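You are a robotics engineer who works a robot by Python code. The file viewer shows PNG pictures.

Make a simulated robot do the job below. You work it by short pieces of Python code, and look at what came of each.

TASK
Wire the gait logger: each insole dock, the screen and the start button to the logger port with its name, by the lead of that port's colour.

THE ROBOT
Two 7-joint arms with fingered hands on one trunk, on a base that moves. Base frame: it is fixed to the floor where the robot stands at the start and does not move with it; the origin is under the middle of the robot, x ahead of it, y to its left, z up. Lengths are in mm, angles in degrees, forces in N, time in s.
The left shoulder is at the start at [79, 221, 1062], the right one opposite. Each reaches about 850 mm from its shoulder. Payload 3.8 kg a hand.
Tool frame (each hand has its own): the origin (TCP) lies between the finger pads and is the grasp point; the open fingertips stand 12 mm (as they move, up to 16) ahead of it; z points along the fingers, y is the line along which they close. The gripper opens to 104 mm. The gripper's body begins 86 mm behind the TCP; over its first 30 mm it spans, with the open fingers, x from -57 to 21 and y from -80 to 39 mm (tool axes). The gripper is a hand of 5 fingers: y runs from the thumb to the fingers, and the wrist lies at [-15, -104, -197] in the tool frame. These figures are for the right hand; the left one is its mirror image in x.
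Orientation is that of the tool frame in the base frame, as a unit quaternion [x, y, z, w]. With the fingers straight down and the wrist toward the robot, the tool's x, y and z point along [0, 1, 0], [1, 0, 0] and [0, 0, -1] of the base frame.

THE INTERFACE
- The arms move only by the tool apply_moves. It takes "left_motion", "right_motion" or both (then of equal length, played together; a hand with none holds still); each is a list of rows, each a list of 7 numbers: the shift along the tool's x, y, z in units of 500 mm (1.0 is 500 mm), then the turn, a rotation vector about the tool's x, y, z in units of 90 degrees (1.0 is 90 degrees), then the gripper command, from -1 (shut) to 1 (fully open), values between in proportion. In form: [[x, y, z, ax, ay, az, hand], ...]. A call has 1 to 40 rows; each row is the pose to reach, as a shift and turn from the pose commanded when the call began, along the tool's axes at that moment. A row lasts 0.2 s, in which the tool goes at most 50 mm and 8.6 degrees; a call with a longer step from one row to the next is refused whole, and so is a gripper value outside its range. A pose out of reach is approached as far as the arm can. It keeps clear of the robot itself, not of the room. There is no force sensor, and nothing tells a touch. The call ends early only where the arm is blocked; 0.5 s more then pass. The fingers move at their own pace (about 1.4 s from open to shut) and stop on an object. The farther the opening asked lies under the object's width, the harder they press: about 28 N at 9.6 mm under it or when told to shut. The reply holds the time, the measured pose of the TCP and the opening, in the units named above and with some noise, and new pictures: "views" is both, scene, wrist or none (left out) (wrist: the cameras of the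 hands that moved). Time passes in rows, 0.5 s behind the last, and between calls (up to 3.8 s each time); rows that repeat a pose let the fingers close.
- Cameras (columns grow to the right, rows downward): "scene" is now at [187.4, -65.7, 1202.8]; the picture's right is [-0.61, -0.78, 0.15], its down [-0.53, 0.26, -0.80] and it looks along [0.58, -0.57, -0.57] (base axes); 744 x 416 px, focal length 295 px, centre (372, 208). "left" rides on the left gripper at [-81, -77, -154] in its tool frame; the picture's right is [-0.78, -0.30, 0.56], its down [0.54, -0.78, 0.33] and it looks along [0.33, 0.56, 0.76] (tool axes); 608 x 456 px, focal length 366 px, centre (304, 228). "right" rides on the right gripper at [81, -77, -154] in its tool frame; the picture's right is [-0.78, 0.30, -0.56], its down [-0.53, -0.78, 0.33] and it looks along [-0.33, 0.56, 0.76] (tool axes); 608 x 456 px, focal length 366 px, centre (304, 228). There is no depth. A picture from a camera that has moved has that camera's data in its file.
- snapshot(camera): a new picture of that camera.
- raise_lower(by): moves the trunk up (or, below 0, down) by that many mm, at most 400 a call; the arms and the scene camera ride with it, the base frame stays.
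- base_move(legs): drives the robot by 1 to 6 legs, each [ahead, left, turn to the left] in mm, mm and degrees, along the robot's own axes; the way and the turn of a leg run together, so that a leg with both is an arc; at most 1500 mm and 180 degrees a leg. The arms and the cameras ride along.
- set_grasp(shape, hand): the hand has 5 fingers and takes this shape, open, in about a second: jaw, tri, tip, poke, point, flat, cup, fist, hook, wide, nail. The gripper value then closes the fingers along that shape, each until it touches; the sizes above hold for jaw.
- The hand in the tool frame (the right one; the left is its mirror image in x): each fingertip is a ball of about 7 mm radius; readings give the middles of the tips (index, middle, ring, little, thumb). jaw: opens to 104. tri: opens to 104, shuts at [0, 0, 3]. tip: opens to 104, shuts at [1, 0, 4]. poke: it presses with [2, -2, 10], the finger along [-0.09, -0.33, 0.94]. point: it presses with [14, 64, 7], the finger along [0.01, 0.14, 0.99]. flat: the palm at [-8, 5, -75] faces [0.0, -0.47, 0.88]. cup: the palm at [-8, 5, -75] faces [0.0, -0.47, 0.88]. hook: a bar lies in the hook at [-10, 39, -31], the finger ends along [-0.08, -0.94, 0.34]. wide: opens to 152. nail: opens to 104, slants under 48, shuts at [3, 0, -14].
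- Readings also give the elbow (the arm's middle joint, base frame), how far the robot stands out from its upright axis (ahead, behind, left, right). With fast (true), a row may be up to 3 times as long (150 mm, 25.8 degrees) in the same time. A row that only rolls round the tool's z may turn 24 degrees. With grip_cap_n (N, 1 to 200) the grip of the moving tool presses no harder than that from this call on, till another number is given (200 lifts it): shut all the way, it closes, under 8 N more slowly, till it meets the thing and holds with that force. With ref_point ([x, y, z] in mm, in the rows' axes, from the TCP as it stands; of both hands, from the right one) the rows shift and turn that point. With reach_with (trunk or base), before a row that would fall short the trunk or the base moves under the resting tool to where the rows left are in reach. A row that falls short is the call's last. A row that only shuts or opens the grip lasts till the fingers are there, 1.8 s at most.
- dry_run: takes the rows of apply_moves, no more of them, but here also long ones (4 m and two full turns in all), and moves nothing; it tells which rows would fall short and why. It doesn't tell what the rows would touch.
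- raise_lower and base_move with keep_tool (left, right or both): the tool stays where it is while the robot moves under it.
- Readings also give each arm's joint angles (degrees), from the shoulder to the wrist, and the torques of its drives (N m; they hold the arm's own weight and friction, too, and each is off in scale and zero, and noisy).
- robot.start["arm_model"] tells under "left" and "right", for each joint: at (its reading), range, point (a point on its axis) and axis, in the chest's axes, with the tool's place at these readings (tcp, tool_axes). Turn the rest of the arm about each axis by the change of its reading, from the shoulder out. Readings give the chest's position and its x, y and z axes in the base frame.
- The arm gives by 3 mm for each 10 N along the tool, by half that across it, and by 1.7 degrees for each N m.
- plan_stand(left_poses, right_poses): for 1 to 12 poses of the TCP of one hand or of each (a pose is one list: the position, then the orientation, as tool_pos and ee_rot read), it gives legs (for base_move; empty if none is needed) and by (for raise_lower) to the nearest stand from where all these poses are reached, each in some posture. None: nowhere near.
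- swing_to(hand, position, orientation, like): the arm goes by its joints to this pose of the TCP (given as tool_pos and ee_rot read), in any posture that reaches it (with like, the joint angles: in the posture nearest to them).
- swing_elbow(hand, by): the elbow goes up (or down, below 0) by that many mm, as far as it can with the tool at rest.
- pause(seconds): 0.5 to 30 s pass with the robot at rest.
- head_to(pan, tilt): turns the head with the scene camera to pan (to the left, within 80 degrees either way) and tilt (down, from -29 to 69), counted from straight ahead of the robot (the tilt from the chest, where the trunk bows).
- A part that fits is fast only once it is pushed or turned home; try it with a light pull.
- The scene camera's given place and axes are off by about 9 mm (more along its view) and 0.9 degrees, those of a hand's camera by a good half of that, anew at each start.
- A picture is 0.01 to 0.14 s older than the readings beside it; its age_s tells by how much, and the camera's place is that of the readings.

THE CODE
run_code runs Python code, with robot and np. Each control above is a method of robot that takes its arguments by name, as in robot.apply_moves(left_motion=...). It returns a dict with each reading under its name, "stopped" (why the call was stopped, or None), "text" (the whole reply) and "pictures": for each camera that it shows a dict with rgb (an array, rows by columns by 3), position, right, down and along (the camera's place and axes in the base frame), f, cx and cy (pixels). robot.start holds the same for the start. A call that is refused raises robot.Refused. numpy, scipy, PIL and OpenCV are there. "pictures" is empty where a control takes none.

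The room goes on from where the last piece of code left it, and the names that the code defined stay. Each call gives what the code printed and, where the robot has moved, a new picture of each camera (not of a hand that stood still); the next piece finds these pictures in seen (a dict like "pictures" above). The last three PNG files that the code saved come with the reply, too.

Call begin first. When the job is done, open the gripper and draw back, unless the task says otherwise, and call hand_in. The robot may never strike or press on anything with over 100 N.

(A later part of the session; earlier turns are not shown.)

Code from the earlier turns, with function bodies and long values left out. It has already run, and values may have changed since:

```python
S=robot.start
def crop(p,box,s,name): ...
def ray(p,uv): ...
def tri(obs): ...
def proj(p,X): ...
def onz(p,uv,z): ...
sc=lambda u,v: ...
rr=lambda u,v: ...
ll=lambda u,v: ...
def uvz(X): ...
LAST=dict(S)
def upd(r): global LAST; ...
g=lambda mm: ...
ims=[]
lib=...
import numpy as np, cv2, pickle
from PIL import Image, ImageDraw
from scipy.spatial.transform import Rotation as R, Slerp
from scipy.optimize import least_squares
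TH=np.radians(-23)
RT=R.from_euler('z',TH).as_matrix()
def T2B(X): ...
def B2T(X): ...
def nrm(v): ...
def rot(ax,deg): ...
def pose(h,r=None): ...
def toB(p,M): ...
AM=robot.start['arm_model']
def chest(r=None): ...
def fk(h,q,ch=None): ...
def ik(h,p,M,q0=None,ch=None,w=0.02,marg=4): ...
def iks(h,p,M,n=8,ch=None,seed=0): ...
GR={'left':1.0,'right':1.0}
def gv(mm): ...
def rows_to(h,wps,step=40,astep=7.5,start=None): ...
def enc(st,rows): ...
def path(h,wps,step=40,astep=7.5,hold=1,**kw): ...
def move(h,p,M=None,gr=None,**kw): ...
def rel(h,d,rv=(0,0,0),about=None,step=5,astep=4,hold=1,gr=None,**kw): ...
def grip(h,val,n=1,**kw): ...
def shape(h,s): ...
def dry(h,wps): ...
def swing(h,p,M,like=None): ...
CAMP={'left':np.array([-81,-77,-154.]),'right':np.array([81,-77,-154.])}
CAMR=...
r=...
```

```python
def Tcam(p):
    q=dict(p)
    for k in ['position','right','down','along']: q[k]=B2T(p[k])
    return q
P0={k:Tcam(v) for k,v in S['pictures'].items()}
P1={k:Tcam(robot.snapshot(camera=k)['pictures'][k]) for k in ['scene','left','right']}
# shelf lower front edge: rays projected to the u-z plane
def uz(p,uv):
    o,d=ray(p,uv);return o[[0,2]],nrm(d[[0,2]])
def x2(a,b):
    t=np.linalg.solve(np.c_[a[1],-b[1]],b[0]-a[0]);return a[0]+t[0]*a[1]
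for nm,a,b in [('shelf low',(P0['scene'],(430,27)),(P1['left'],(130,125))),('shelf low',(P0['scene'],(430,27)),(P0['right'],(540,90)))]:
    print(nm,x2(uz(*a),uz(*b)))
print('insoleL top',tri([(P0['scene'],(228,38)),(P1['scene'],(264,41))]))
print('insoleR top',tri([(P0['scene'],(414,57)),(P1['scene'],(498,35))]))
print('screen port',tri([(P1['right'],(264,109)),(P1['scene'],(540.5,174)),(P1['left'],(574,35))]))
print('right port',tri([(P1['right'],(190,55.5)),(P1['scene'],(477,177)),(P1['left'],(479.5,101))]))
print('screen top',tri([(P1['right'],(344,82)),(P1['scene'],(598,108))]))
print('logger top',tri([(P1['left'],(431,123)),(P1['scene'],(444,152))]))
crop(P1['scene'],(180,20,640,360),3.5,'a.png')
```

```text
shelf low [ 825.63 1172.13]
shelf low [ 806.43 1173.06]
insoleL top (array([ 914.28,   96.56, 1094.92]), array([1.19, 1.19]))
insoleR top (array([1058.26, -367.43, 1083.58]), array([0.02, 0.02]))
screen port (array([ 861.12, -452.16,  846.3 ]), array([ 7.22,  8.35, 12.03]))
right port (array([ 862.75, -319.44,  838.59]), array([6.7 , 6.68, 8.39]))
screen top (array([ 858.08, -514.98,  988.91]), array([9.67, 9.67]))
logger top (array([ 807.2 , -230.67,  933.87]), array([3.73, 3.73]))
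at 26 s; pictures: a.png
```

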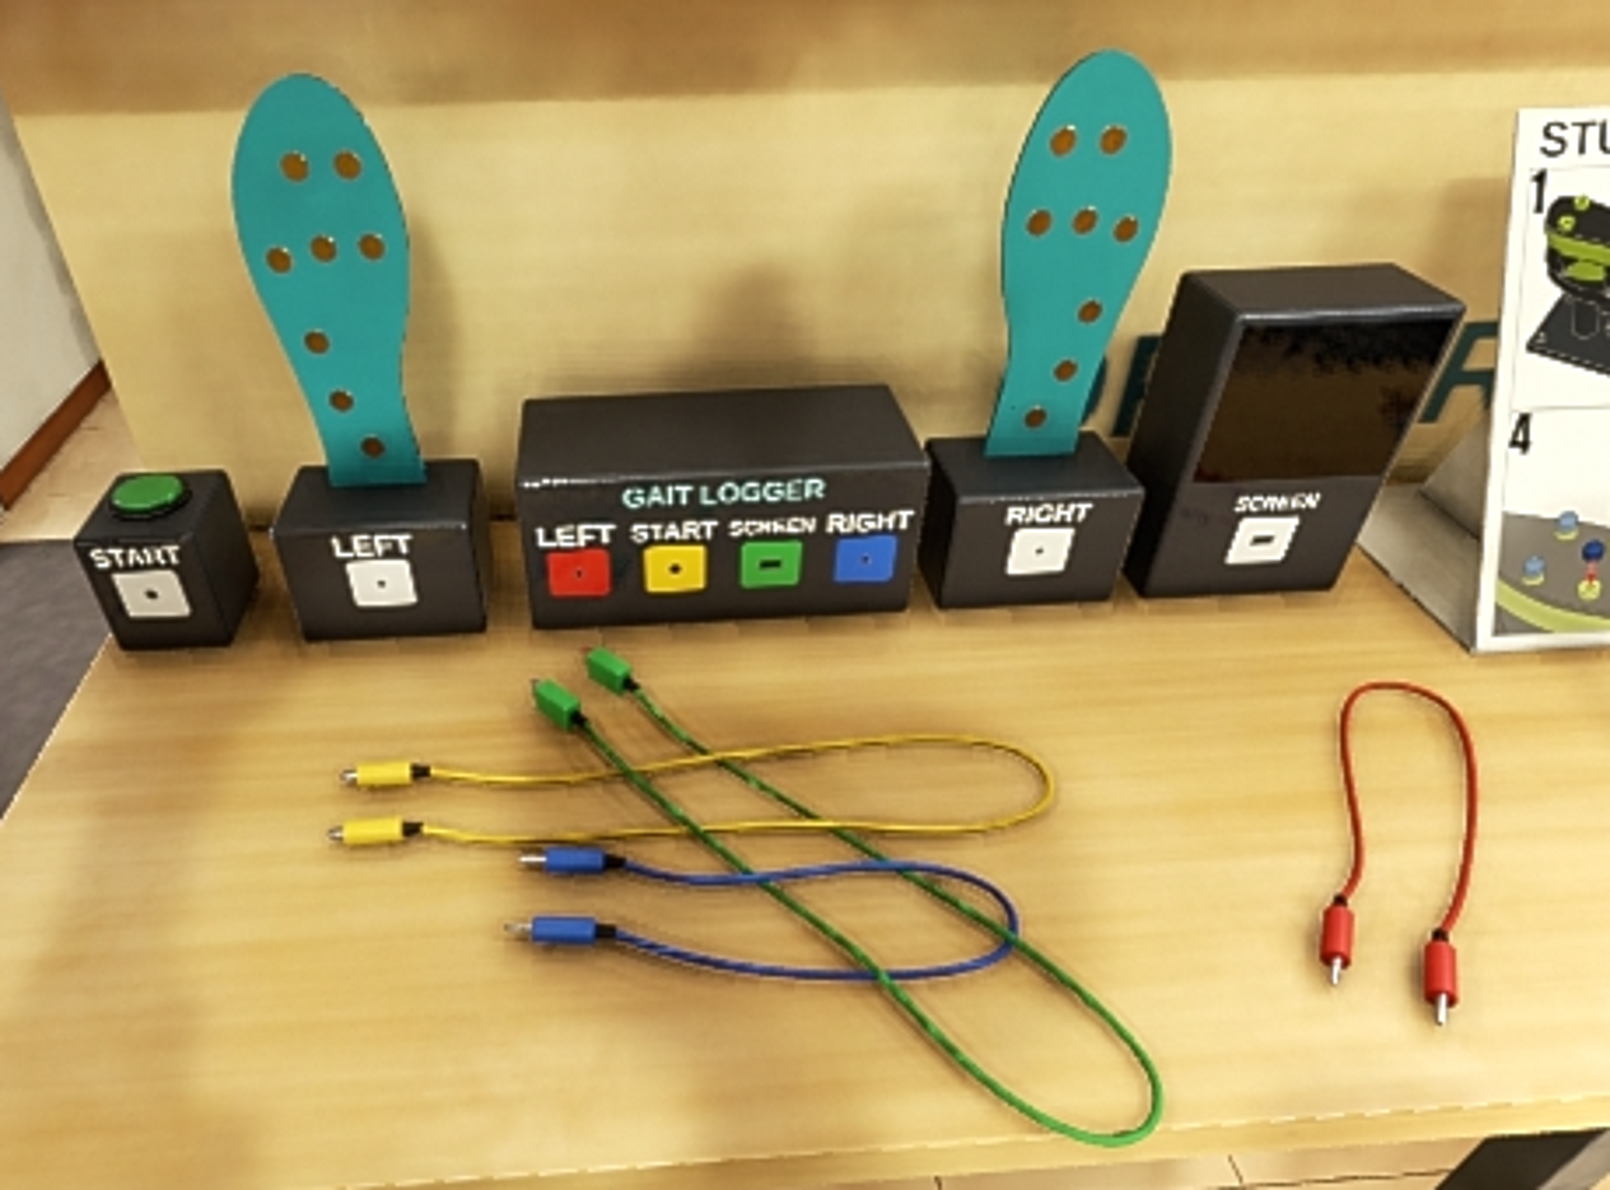

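```python
lib2=r'''
ZT=775.
BOX=[([470,-1600,740],[980,275,ZT]),
     ([828,180,ZT],[900,260,890]),([850,25,ZT],[930,145,870]),([875,35,ZT],[925,145,1110]),
     ([850,-250,ZT],[950,0,895]),([855,-385,ZT],[935,-265,870]),([880,-380,ZT],[930,-270,1110]),
     ([850,-525,ZT],[935,-400,1000]),([790,-900,ZT],[950,-560,1080]),([630,-950,ZT],[760,-690,810]),
     ([960,-1600,0],[1400,300,1200]),([795,-1600,1160],[1400,330,1240])]
def boxd(Pt,boxes=None):
    Pt=np.atleast_2d(Pt); return np.min([np.linalg.norm(np.maximum(np.maximum(np.array(a)-Pt,Pt-np.array(b)),0),axis=1) for a,b in (boxes or BOX)],axis=0)
# spheres in the right hand's tool frame (closed pinch or fist)
HS=np.array([[0,12,-18,12],[0,-14,-18,12],[5,25,-40,13],[0,-30,-42,15],[-12,28,-42,13],[-28,26,-45,13],[-44,22,-52,13],[8,22,-75,16],[-15,22,-78,17],[-42,18,-80,16],
  [0,-42,-75,22],[-15,-25,-105,40],[-35,-25,-105,25],[-15,-60,-140,45],[-15,-104,-197,52],[81,-77,-154,30],[45,-80,-160,28]],float)
def spheres(h,p,M,q=None):
    H=HS.copy()
    if h=='left': H[:,0]*=-1
    Pt=H[:,:3]@M.T+p; rad=H[:,3]
    if q is not None:
        _,_,pts=fk(h,q); ex=[pts[5]+(pts[3]-pts[5])*t for t in (.2,.4,.6,.8,1)]+[pts[3]+(pts[1]-pts[3])*t for t in(.3,.6)]
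        Pt=np.vstack([Pt,ex]); rad=np.r_[rad,[50,52,55,58,60,60,60]]
    return Pt,rad
def clear(h,p,M,q=None):
    Pt,rad=spheres(h,p,M,q); d=boxd(Pt)-rad; return round(float(d.min()),1),int(d.argmin())
def armgap(a,b):
    A,ra=spheres(*a);B,rb=spheres(*b); return round(float((np.linalg.norm(A[:,None]-B[None],axis=2)-ra[:,None]-rb[None]).min()),1)
def cur(h): return (h,*pose(h),LAST[h+'_joint angles'])
MD=np.array([[0,1,0],[1,0,0],[0,0,-1.]]).T
def campose(h,p,M):
    C=M@CAMR[h]; return dict(position=p+M@CAMP[h],right=C[:,0],down=C[:,1],along=C[:,2],f=366.5,cx=304.,cy=228.)
def lookpose(h,M,target,dist,pix=None):
    pix=pix or ((440,220) if h=='left' else (168,220))
    d=M@CAMR[h]@nrm([(pix[0]-304)/366.5,(pix[1]-228)/366.5,1])
    return np.array(target,float)-d*dist-M@CAMP[h]
def ypr(y,p,r=0): return rot([0,0,1],y)@rot([0,1,0],-p)@rot([1,0,0],r)@MD
VIEWS=[]
def snap(h,keep=True):
    q=Tcam(robot.snapshot(camera=h)['pictures'][h]); q['cam']=h; q['state']={k:v for k,v in LAST.items() if k!='arm_model'}
    if keep: q['id']=len(VIEWS); VIEWS.append(q)
    return q
def sheet(vs,name,cols=3,s=1.0):
    ims=[]
    for v in vs:
        im=Image.fromarray(v['rgb']).resize((int(608*s),int(456*s))); ImageDraw.Draw(im).text((4,4),str(v.get('id')),fill=(255,0,0)); ims.append(np.array(im))
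    while len(ims)%cols: ims.append(np.zeros_like(ims[0]))
    Image.fromarray(np.vstack([np.hstack(ims[i:i+cols]) for i in range(0,len(ims),cols)])).save(name)
'''
open('lib2.py','w').write(lib2); exec(lib2)
for y in [-50,-25,0,25]:
  for pt in [0,20,40]:
    M=ypr(y,pt); p=lookpose('left',M,[855,-60,830],300)
    qs=iks('left',p,M,n=4)
    print(y,pt,p,campose('left',p,M)['position'],[(np.round(q).astype(int).tolist(),clear('left',p,M,q)) for q in qs])
```

```text
-50 0 [875.79  26.84 946.13] [ 764.24   33.76 1100.13] []
-50 20 [852.32  54.81 920.95] [ 709.9    98.52 1039.32] [([84, 31, -47, 58, 91, -59, -39], (-16.0, 9)), ([107, 37, -95, 58, -48, 42, 133], (-16.0, 9))]
-50 40 [835.8   74.5  884.79] [672.2  143.45 953.27] [([100, 49, -100, 69, -1, 29, 86], (3.1, 6)), ([86, 48, -76, 69, -29, 31, 103], (3.1, 6))]
-25 0 [837.14  27.49 946.13] [ 733.12  -13.38 1100.13] [([101, 26, -68, 61, 72, -70, 7], (-13.0, 6)), ([81, 2, -11, 61, -158, 90, 168], (-13.0, 6))]
-25 20 [804.05  42.92 920.95] [ 656.5    22.35 1039.32] [([71, 39, -44, 93, 52, -58, 14], (36.7, 6)), ([56, 7, -6, 93, -153, 78, 168], (36.7, 6))]
-25 40 [780.76  53.78 884.79] [603.35  47.13 953.27] [([59, 55, -51, 106, 27, -25, 40], (68.1, 0)), ([48, 48, -36, 106, 34, -30, 24], (68.1, 0))]
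0 0 [801.84  11.74 946.13] [ 724.84  -69.26 1100.13] [([107, 30, -81, 77, 63, -75, 48], (33.5, 4)), ([96, 27, -64, 77, 52, -83, 43], (33.5, 4))]
0 20 [765.32  11.74 920.95] [ 640.3   -69.26 1039.32] [([91, 42, -73, 106, 32, -73, 65], (81.1, 0)), ([-50, 142, 60, 106, 46, -56, 89], (81.1, 0))]
0 40 [739.63  11.74 884.79] [581.65 -69.26 953.27] [([45, 33, -42, 119, -13, -65, 56], (79.5, 20))]
25 0 [776.5  -17.45 946.13] [ 740.94 -123.4  1100.13] [([117, 22, -95, 78, 65, -86, 81], (50.7, 15)), ([103, 21, -75, 78, 49, -96, 75], (50.7, 15))]
25 20 [743.41 -32.88 920.95] [ 664.32 -159.13 1039.32] [([105, 24, -90, 99, 34, -98, 95], (100.3, 0))]
25 40 [720.12 -43.74 884.79] [ 611.17 -183.91  953.27] [([54, 11, -56, 105, -36, -97, 66], (49.8, 21))]
at 26 s; pictures: none, as the robot has not moved
```

```python
lib3=r'''
def other(h): return 'left' if h=='right' else 'right'
def check(h,wps,verbose=True):
    st,rows=rows_to(h,wps,40,8); q=np.array(LAST[h+'_joint angles']); worst=(1e9,0); gap=1e9; emax=0
    for p,M,_ in rows:
        q,e=ik(h,p,M,q,w=0.005,marg=1); emax=max(emax,e); c=clear(h,p,M,q); worst=min(worst,c); gap=min(gap,armgap((h,p,M,q),cur(other(h))))
    if verbose: print('check',h,'clear',worst,'gap',gap,'ikerr',round(emax,1),np.round(q).astype(int).tolist())
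    return worst[0],gap,emax
def go(h,p,M,minc=15,**kw):
    c,gp,e=check(h,[(p,M)])
    if c<minc or gp<10: raise RuntimeError('too close')
    t=dry(h,[(p,M)])
    if 'short' in t and not ('no row' in t.lower() or 'none' in t.lower()): print(t); raise RuntimeError('dry')
    return move(h,p,M,**kw)
'''
open('lib3.py','w').write(lib3); exec(lib3)
shape('left','tip');grip('left',-1)
shape('right','tip');grip('right',-1)
M=ypr(0,20); p=lookpose('left',M,[855,-60,830],400)
print(p); check('left',[(p,M)]); print(dry('left',[(p,M)]))
```

```text
[693.76   8.66 990.72]
check left clear (118.2, 8) gap 207.1 ikerr 0.0 [109, 48, -81, 121, 45, -81, 73]
every row is in reach
left fingertips at the last pose, as now bent (base frame): [[647.0, -267.0, 990.0], [626.0, -246.0, 1046.0], [628.0, -230.0, 1052.0], [630.0, -217.0, 1055.0], [643.0, -259.0, 990.0]]
at 37 s; pictures: scene, right
```

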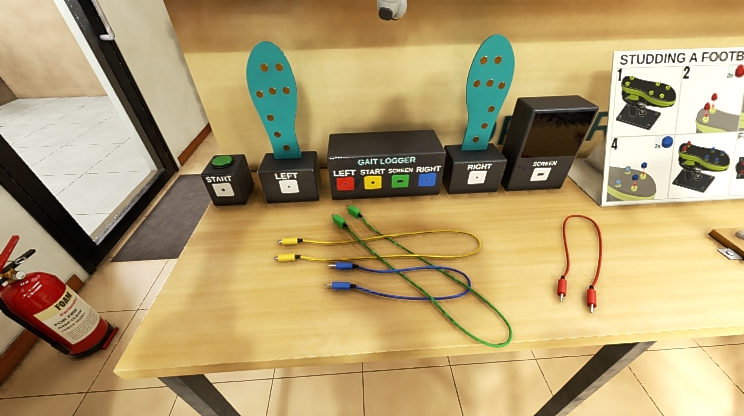

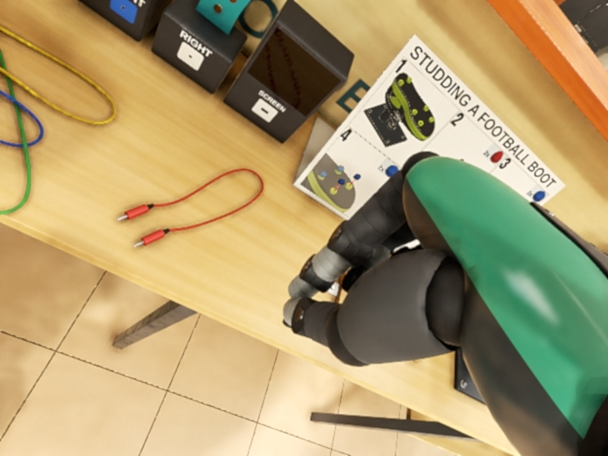

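```python
def go(h,p,M,minc=15,**kw):
    c,gp,e=check(h,[(p,M)])
    if c<minc or gp<10: raise RuntimeError('too close')
    t=dry(h,[(p,M)])
    if not t.startswith('every row is in reach'): print(t); raise RuntimeError('dry')
    return move(h,p,M,**kw)
vs=[]
for (y,pt,tg,d) in [(0,20,[855,-60,830],400),(0,25,[855,-60,830],250),(-25,35,[855,-90,830],270)]:
    M=ypr(y,pt); p=lookpose('left',M,tg,d)
    go('left',p,M,hold=2); vs.append(snap('left')); print(pose('left')[0]-p,LAST['left_joint angles'],LAST['chest position'])
sheet(vs,'a.png')
```

```text
check left clear (118.2, 8) gap 207.1 ikerr 0.0 [109, 48, -81, 121, 45, -81, 73]
[ 1.26 -0.12 -1.72] [111.0, 48.6, -83.0, 120.2, 46.2, -80.0, 73.1] [104.0, -152.3, 1068.5]
check left clear (40.6, 0) gap 380.9 ikerr 0.0 [78, 39, -66, 102, 18, -67, 63]
OFF left [796.5  13.6 886.6] err [0.08 0.31 5.45] 0.3

[0.08 0.31 5.45] [98.0, 41.5, -89.8, 101.5, 24.9, -62.2, 77.5] [102.7, -150.0, 1072.4]
check left clear (31.0, 0) gap 452.3 ikerr 0.0 [64, 43, -51, 98, 33, -34, 31]
[-1.29  0.07 -2.28] [95.0, 50.4, -92.0, 98.3, 19.0, -25.0, 69.3] [103.0, -151.2, 1071.1]
at 43 s; pictures: scene, left, a.png
```

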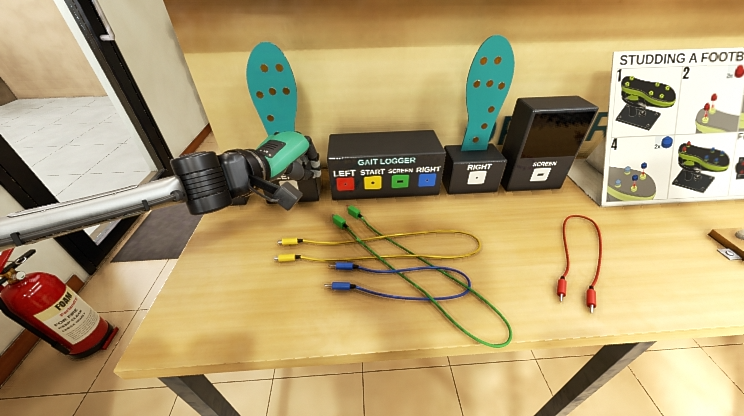

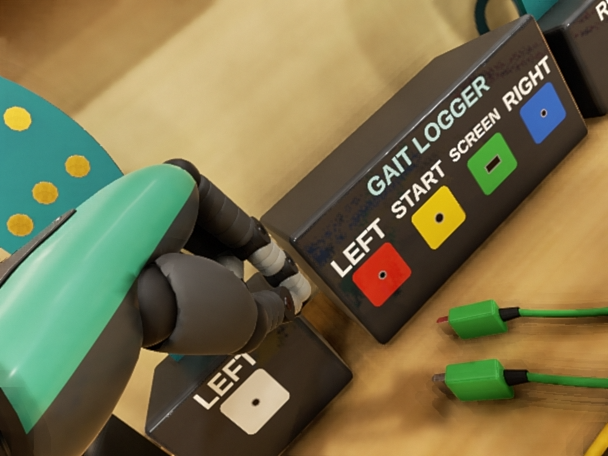

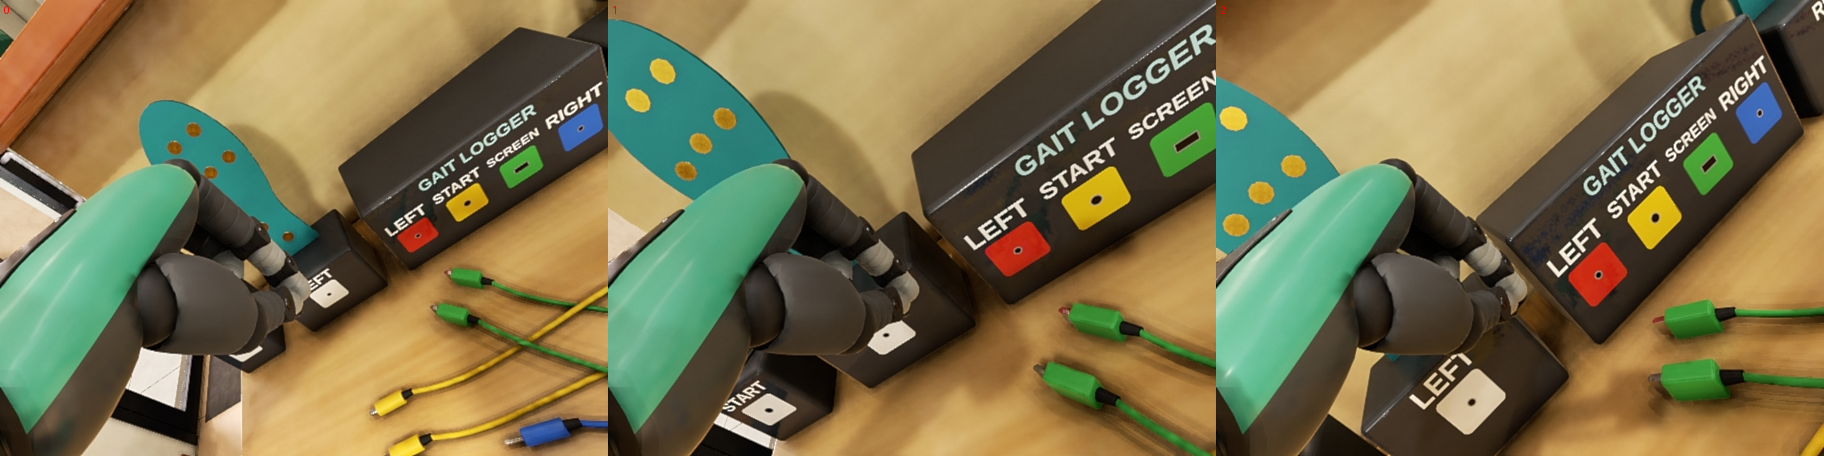

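```python
print(p)
for i in range(4):
    upd(robot.pause(seconds=0.5)); print(LAST['clock'],pose('left')[0],pose('right')[0],LAST['chest position'],LAST['chest axes'][0],LAST['robot x, y, heading'],LAST['trunk travel left (down, up)'])
vs.append(snap('left'))
for i in range(3):
    rel('left',[0,0,5],hold=0); print(LAST['clock'],pose('left')[0],LAST['chest position'])
    upd(robot.pause(seconds=1)); print('   ',LAST['clock'],pose('left')[0],LAST['chest position'])
```

```text
[809.58  11.36 879.98]
43.1 [808.34  11.56 877.6 ] [ 472.09 -494.88 1117.3 ] [103.1, -151.1, 1071.1] [0.8949, -0.3745, -0.2425] [64.7, -137.3, -22.8] [-150.0, 306.0]
43.6 [808.29  11.43 877.6 ] [ 472.09 -494.88 1117.3 ] [103.2, -151.1, 1071.1] [0.8949, -0.3746, -0.2425] [64.7, -137.3, -22.8] [-150.0, 306.0]
44.1 [808.29  11.43 877.7 ] [ 472.19 -494.84 1117.3 ] [103.2, -151.1, 1071.1] [0.8949, -0.3746, -0.2425] [64.7, -137.3, -22.8] [-150.0, 306.0]
44.6 [808.29  11.43 877.6 ] [ 472.19 -494.84 1117.3 ] [103.2, -151.1, 1071.1] [0.8949, -0.3746, -0.2425] [64.7, -137.3, -22.8] [-150.0, 306.0]
45.1 [808.38  10.71 882.9 ] [103.1, -151.1, 1071.1]
    46.1 [808.42  10.62 882.6 ] [103.2, -151.1, 1071.1]
47.0 [809.79  11.74 888.2 ] [103.2, -151.1, 1071.1]
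    48.0 [809.73  11.61 888.3 ] [103.2, -151.1, 1071.1]
48.6 [809.86  11.56 892.5 ] [103.0, -151.1, 1071.1]
    49.6 [810.18  11.58 892.9 ] [103.2, -151.1, 1071.1]
at 50 s; pictures: scene, left
```

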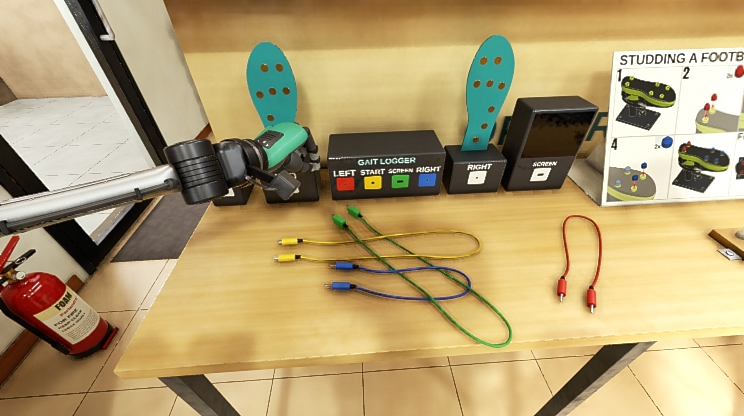

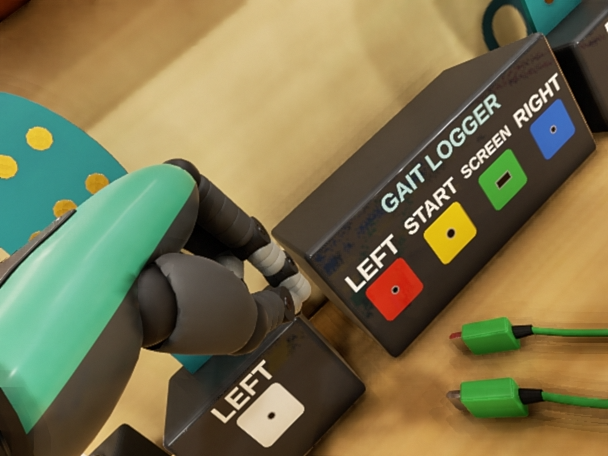

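```python
vs=[snap('left')]
for (y,pt,rl,tg,d,pix) in [(-45,35,0,[855,-120,830],330,(450,200)),(-30,35,-30,[855,-100,830],300,(400,120)),(-10,30,25,[855,-60,830],300,(450,330)),(15,25,0,[855,60,830],290,(450,240)),(-15,35,0,[840,130,830],270,(430,300)),(-35,35,-15,[840,130,830],290,(400,330))]:
    M=ypr(y,pt,rl); p=lookpose('left',M,tg,d,pix)
    try:
        go('left',p,M,hold=3,step=30); vs.append(snap('left')); print(p,pose('left')[0]-p,LAST['left_joint angles'],LAST['chest position'])
    except RuntimeError as e: print(e)
sheet(vs,'a.png')
```

```text
check left clear (22.9, 6) gap 516.4 ikerr 0.0 [74, 47, -56, 83, 102, -31, -34]
[816.32  40.83 900.75] [-0.21  0.54  0.75] [127.2, 44.0, -134.4, 83.7, 41.8, 16.9, 63.1] [104.1, -151.0, 1069.1]
check left clear (-13.0, 6) gap 505.9 ikerr 0.0 [76, 40, -76, 55, -15, 39, 104]
too close
check left clear (31.6, 6) gap 324.6 ikerr 0.0 [97, 18, -80, 92, 13, -86, 58]
[797.02 -76.71 957.97] [ 0.47 -1.07  0.73] [114.6, 17.8, -100.6, 91.2, 28.4, -80.3, 72.0] [104.2, -151.2, 1069.1]
check left clear (82.4, 2) gap 351.5 ikerr 0.0 [88, 52, -73, 112, 23, -79, 75]
[760.68 107.12 918.62] [-0.54  0.34 -1.02] [109.6, 53.0, -98.4, 112.2, 29.3, -73.2, 86.6] [102.2, -150.5, 1072.5]
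check left clear (44.8, 0) gap 506.5 ikerr 0.0 [66, 67, -52, 102, 45, -27, 33]
[794.52 181.48 913.87] [ 0.9  -0.49 -0.67] [107.3, 70.6, -102.0, 101.9, 30.9, -17.9, 62.1] [102.3, -150.6, 1072.5]
check left clear (39.2, 1) gap 511.3 ikerr 0.0 [62, 40, -14, 65, 99, -64, -45]
[811.88 193.   924.54] [-0.06  0.27  0.56] [126.3, 52.8, -136.9, 65.4, 21.4, 42.8, 92.1] [103.4, -149.8, 1072.1]
at 59 s; pictures: scene, left, a.png
```

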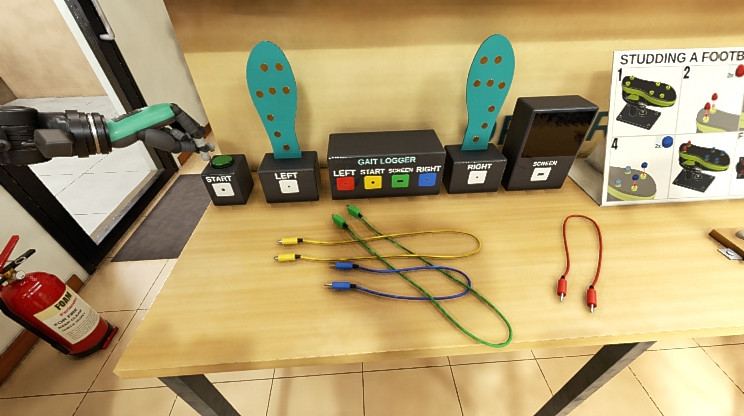

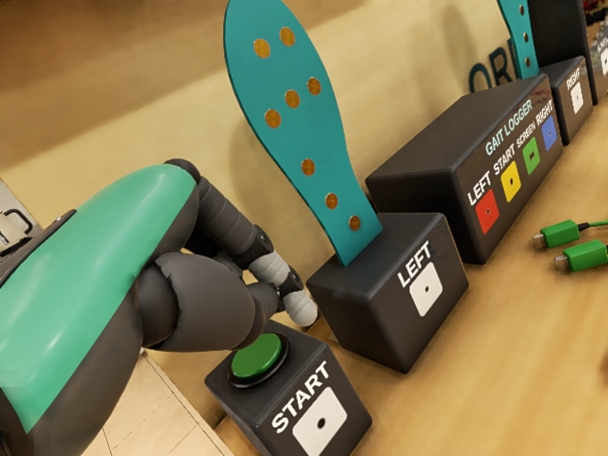

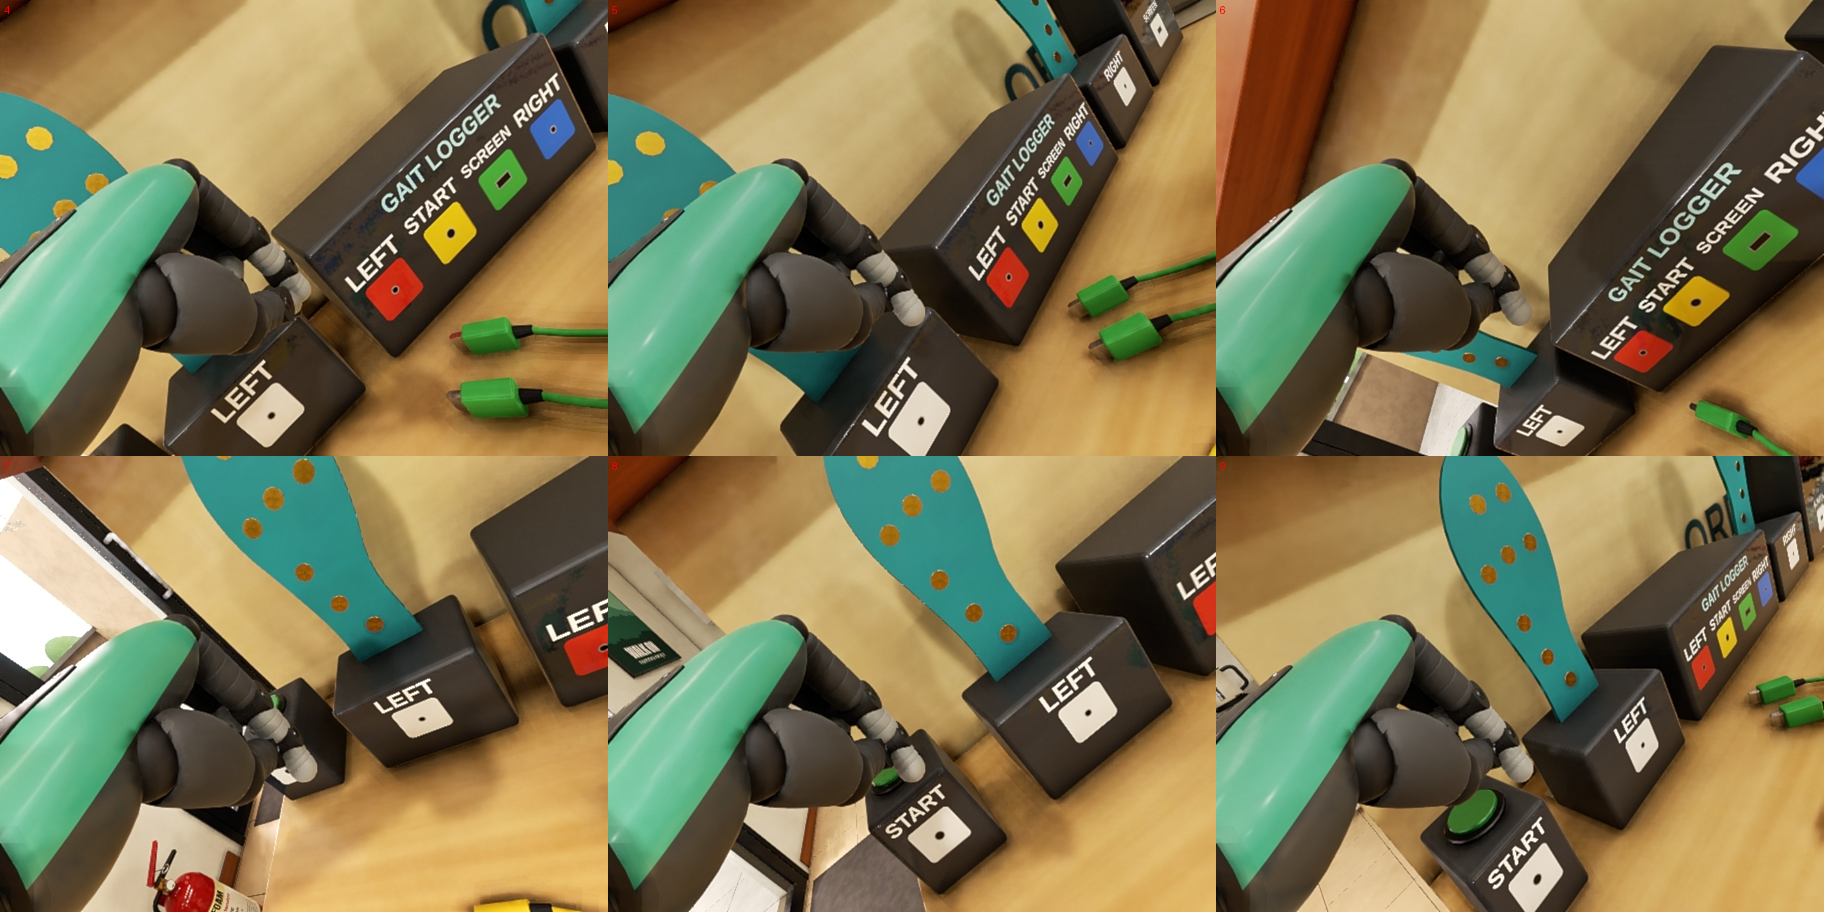

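```python
grip('left',gv(14)); grip('right',gv(14))
vs=[]
for (y,pt,rl,tg,d,pix) in [(-20,20,0,[700,50,780],300,(450,240)),(0,0,0,[680,20,780],290,(450,230))]:
    M=ypr(y,pt,rl); p=lookpose('left',M,tg,d,pix)
    try:
        go('left',p,M,hold=3,step=30); vs.append(snap('left')); print(p,pose('left')[0]-p,LAST['left_joint angles'],LAST['chest position'])
    except RuntimeError as e: print(e)
go('left',[600,260,980],ypr(-15,25))
for (y,pt,rl,tg,d,pix) in [(0,20,0,[855,-330,830],400,None),(0,30,0,[855,-400,830],280,None),(25,35,0,[855,-270,830],300,None),(45,35,0,[855,-120,830],340,(160,200))]:
    M=ypr(y,pt,rl); p=lookpose('right',M,tg,d,pix)
    try:
        go('right',p,M,hold=3,step=30); vs.append(snap('right')); print(p,pose('right')[0]-p,LAST['right_joint angles'],LAST['chest position'])
    except RuntimeError as e: print(e)
sheet(vs,'a.png')
```

```text
check left clear (54.0, 0) gap 532.3 ikerr 73.1 [151, 86, -146, 116, -79, 22, 171]
[650.83 141.9  882.52] [-0.96  1.41  1.58] [24.3, 21.2, 10.0, 128.8, -140.8, 83.0, 172.5] [103.2, -149.9, 1072.1]
check left clear (69.9, 20) gap 452.3 ikerr 77.0 [39, 3, 10, 124, -163, 111, 171]
left hand would fall short: row 1, 2 (row 1: joint 5, 7 at its end (1 is at the shoulder); short by 3.0 mm and 2.0 degrees; another posture of the arm reaches the last pose; with reach_with the robot looks for a place from which the rows are in reach)
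left fingertips at the last pose, as now bent (base frame): [[639.0, -170.0, 886.0], [627.0, -155.0, 937.0], [629.0, -139.0, 945.0], [633.0, -128.0, 952.0], [612.0, -159.0, 887.0]]
dry
check left clear (110.6, 20) gap 480.7 ikerr 0.0 [27, 30, 34, 130, -122, 93, 171]
check right clear (122.0, 8) gap 487.3 ikerr 0.0 [-6, 107, 27, 121, 62, -47, 58]
[ 693.8  -398.59  990.76] [ 0.11  0.25 -0.36] [5.4, 117.9, 12.2, 121.4, 64.7, -37.4, 64.0] [103.6, -150.1, 1070.7]
check right clear (39.7, 6) gap 499.1 ikerr 0.0 [-26, 110, 23, 106, 18, -23, 92]
OFF right [ 768.7  -472.18  895.6 ] err [1.27 0.13 2.83] 0.1

[ 767.44 -472.31  892.77] [1.27 0.13 2.83] [-28.5, 108.4, 26.9, 105.4, 22.0, -23.3, 86.2] [103.8, -150.1, 1070.7]
check right clear (43.6, 6) gap 494.5 ikerr 0.0 [-46, 112, 43, 98, 86, 2, 12]
[ 785.48 -381.52  894.67] [-1.76 -0.64 -2.17] [-51.9, 110.0, 50.2, 98.4, 4.9, -0.1, 90.7] [103.9, -150.2, 1070.6]
check right clear (32.4, 6) gap 475.9 ikerr 0.0 [-48, 132, 38, 84, 39, 23, 66]
[ 808.85 -286.51  904.57] [ 0.18 -0.16  1.23] [-59.2, 125.3, 57.2, 83.7, 7.6, 19.2, 88.6] [103.7, -150.2, 1070.7]
at 76 s; pictures: scene, right, left, a.png
```

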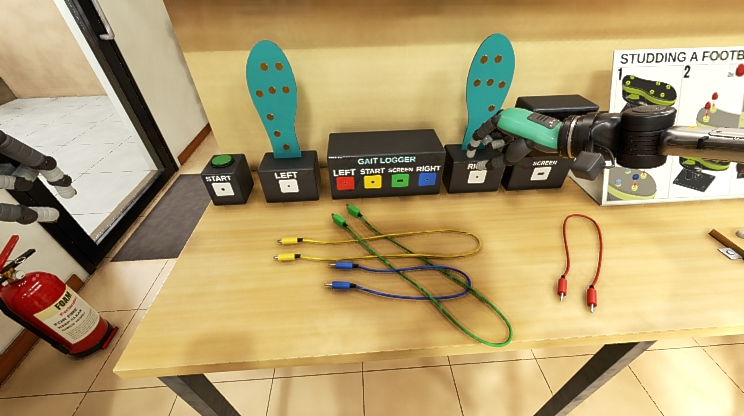

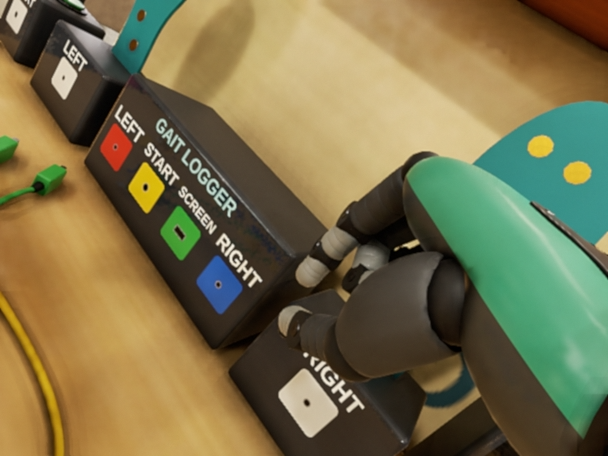

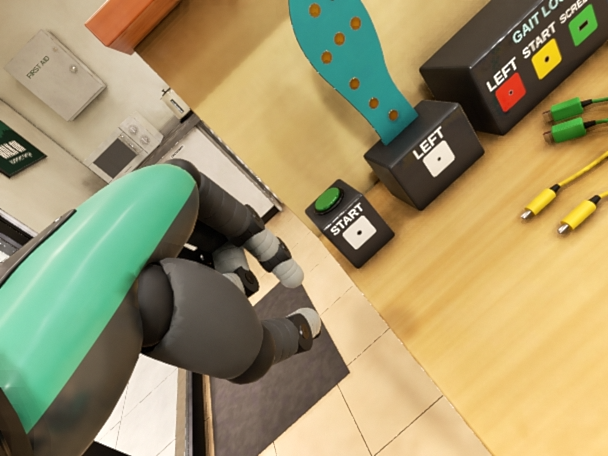

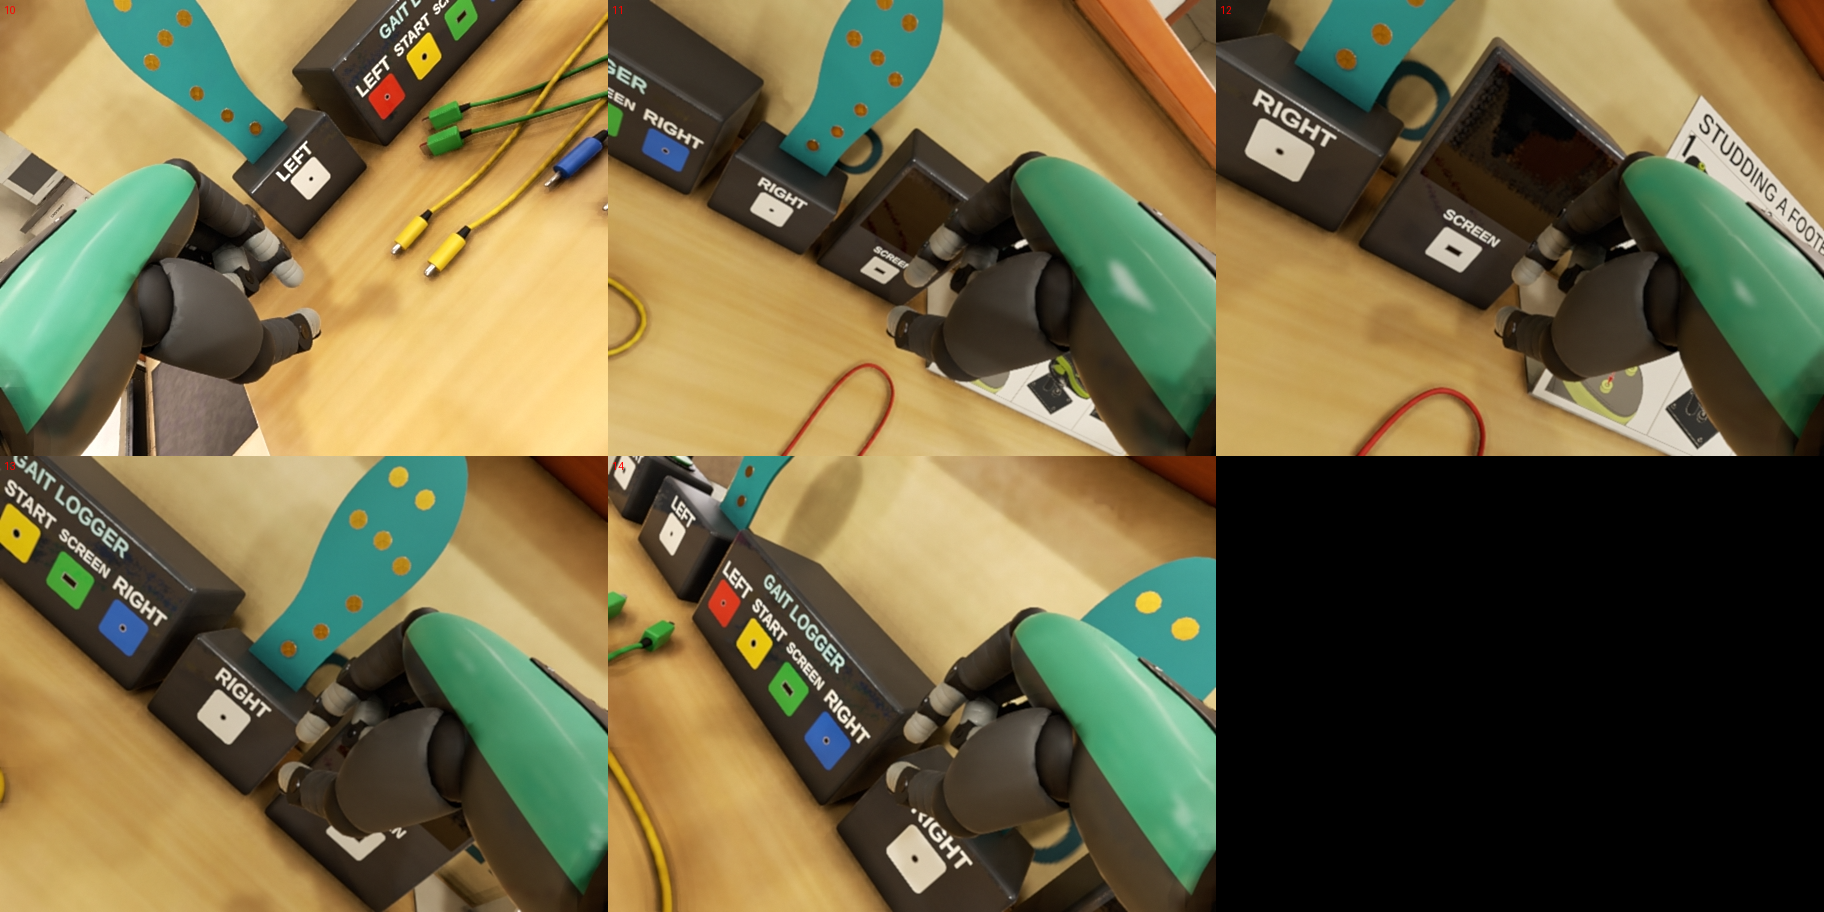

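```python
def go(h,p,M,minc=15,**kw):
    c,gp,e=check(h,[(p,M)])
    if c<minc or gp<10 or e>3: raise RuntimeError('too close / ik')
    t=dry(h,[(p,M)])
    if not t.startswith('every row is in reach'): print(t); raise RuntimeError('dry')
    return move(h,p,M,**kw)
vs=[snap('left')]
q,e=ik('left',np.array([580,260,1020]),ypr(-5,15),[80,60,-60,120,45,-60,60]); print(q,e)
try:
    swing('left',[580,260,1020],ypr(-5,15),q); print(LAST['left_joint angles'],pose('left')[0]); vs.append(snap('left'))
except robot.Refused as e: print(e)
for (y,pt,rl,tg,d,pix) in [(20,25,0,[855,-120,830],270,None),(0,20,-25,[855,-150,830],310,(150,300)),(-20,20,0,[855,-390,830],300,None),(-10,5,0,[650,-430,780],280,None)]:
    M=ypr(y,pt,rl); p=lookpose('right',M,tg,d,pix)
    try:
        go('right',p,M,hold=3,step=30); vs.append(snap('right')); print(p,pose('right')[0]-p,LAST['right_joint angles'],LAST['chest position'])
    except RuntimeError as e: print(e)
sheet(vs,'a.png')
```

```text
[ 89.64 106.17 -53.24 130.63  86.89 -56.59  26.73] 0.022931266463744274
[85.4, 107.2, -50.3, 130.7, 87.2, -54.8, 27.2] [ 581.42  260.27 1018.9 ]
check right clear (29.9, 0) gap 385.7 ikerr 0.0 [-52, 139, 52, 96, 36, -24, 82]
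[ 810.28 -213.56  893.83] [-0.08  0.38  0.17] [-42.3, 146.0, 38.6, 96.9, 25.4, -19.8, 103.5] [101.5, -149.1, 1072.5]
check right clear (40.4, 0) gap 226.3 ikerr 86.7 [-65, 146, 85, 102, 37, -81, 66]
too close / ik
check right clear (41.2, 0) gap 397.0 ikerr 0.0 [-30, 121, 36, 111, 45, -54, 90]
OFF right [ 747.49 -425.78  923.6 ] err [1.25 0.92 2.62] 0.1

[ 746.24 -426.71  920.98] [1.25 0.92 2.62] [-27.1, 122.1, 33.6, 111.6, 45.9, -53.6, 90.6] [104.3, -149.6, 1070.7]
check right clear (100.5, 6) gap 491.9 ikerr 0.0 [62, 107, -53, 130, 64, -49, 51]
[ 585.41 -492.04  873.89] [-1.36 -1.71 -0.19] [-14.7, 66.1, 38.6, 130.3, 54.8, -73.8, 34.5] [103.4, -151.7, 1070.1]
at 88 s; pictures: scene, right, left, a.png
```

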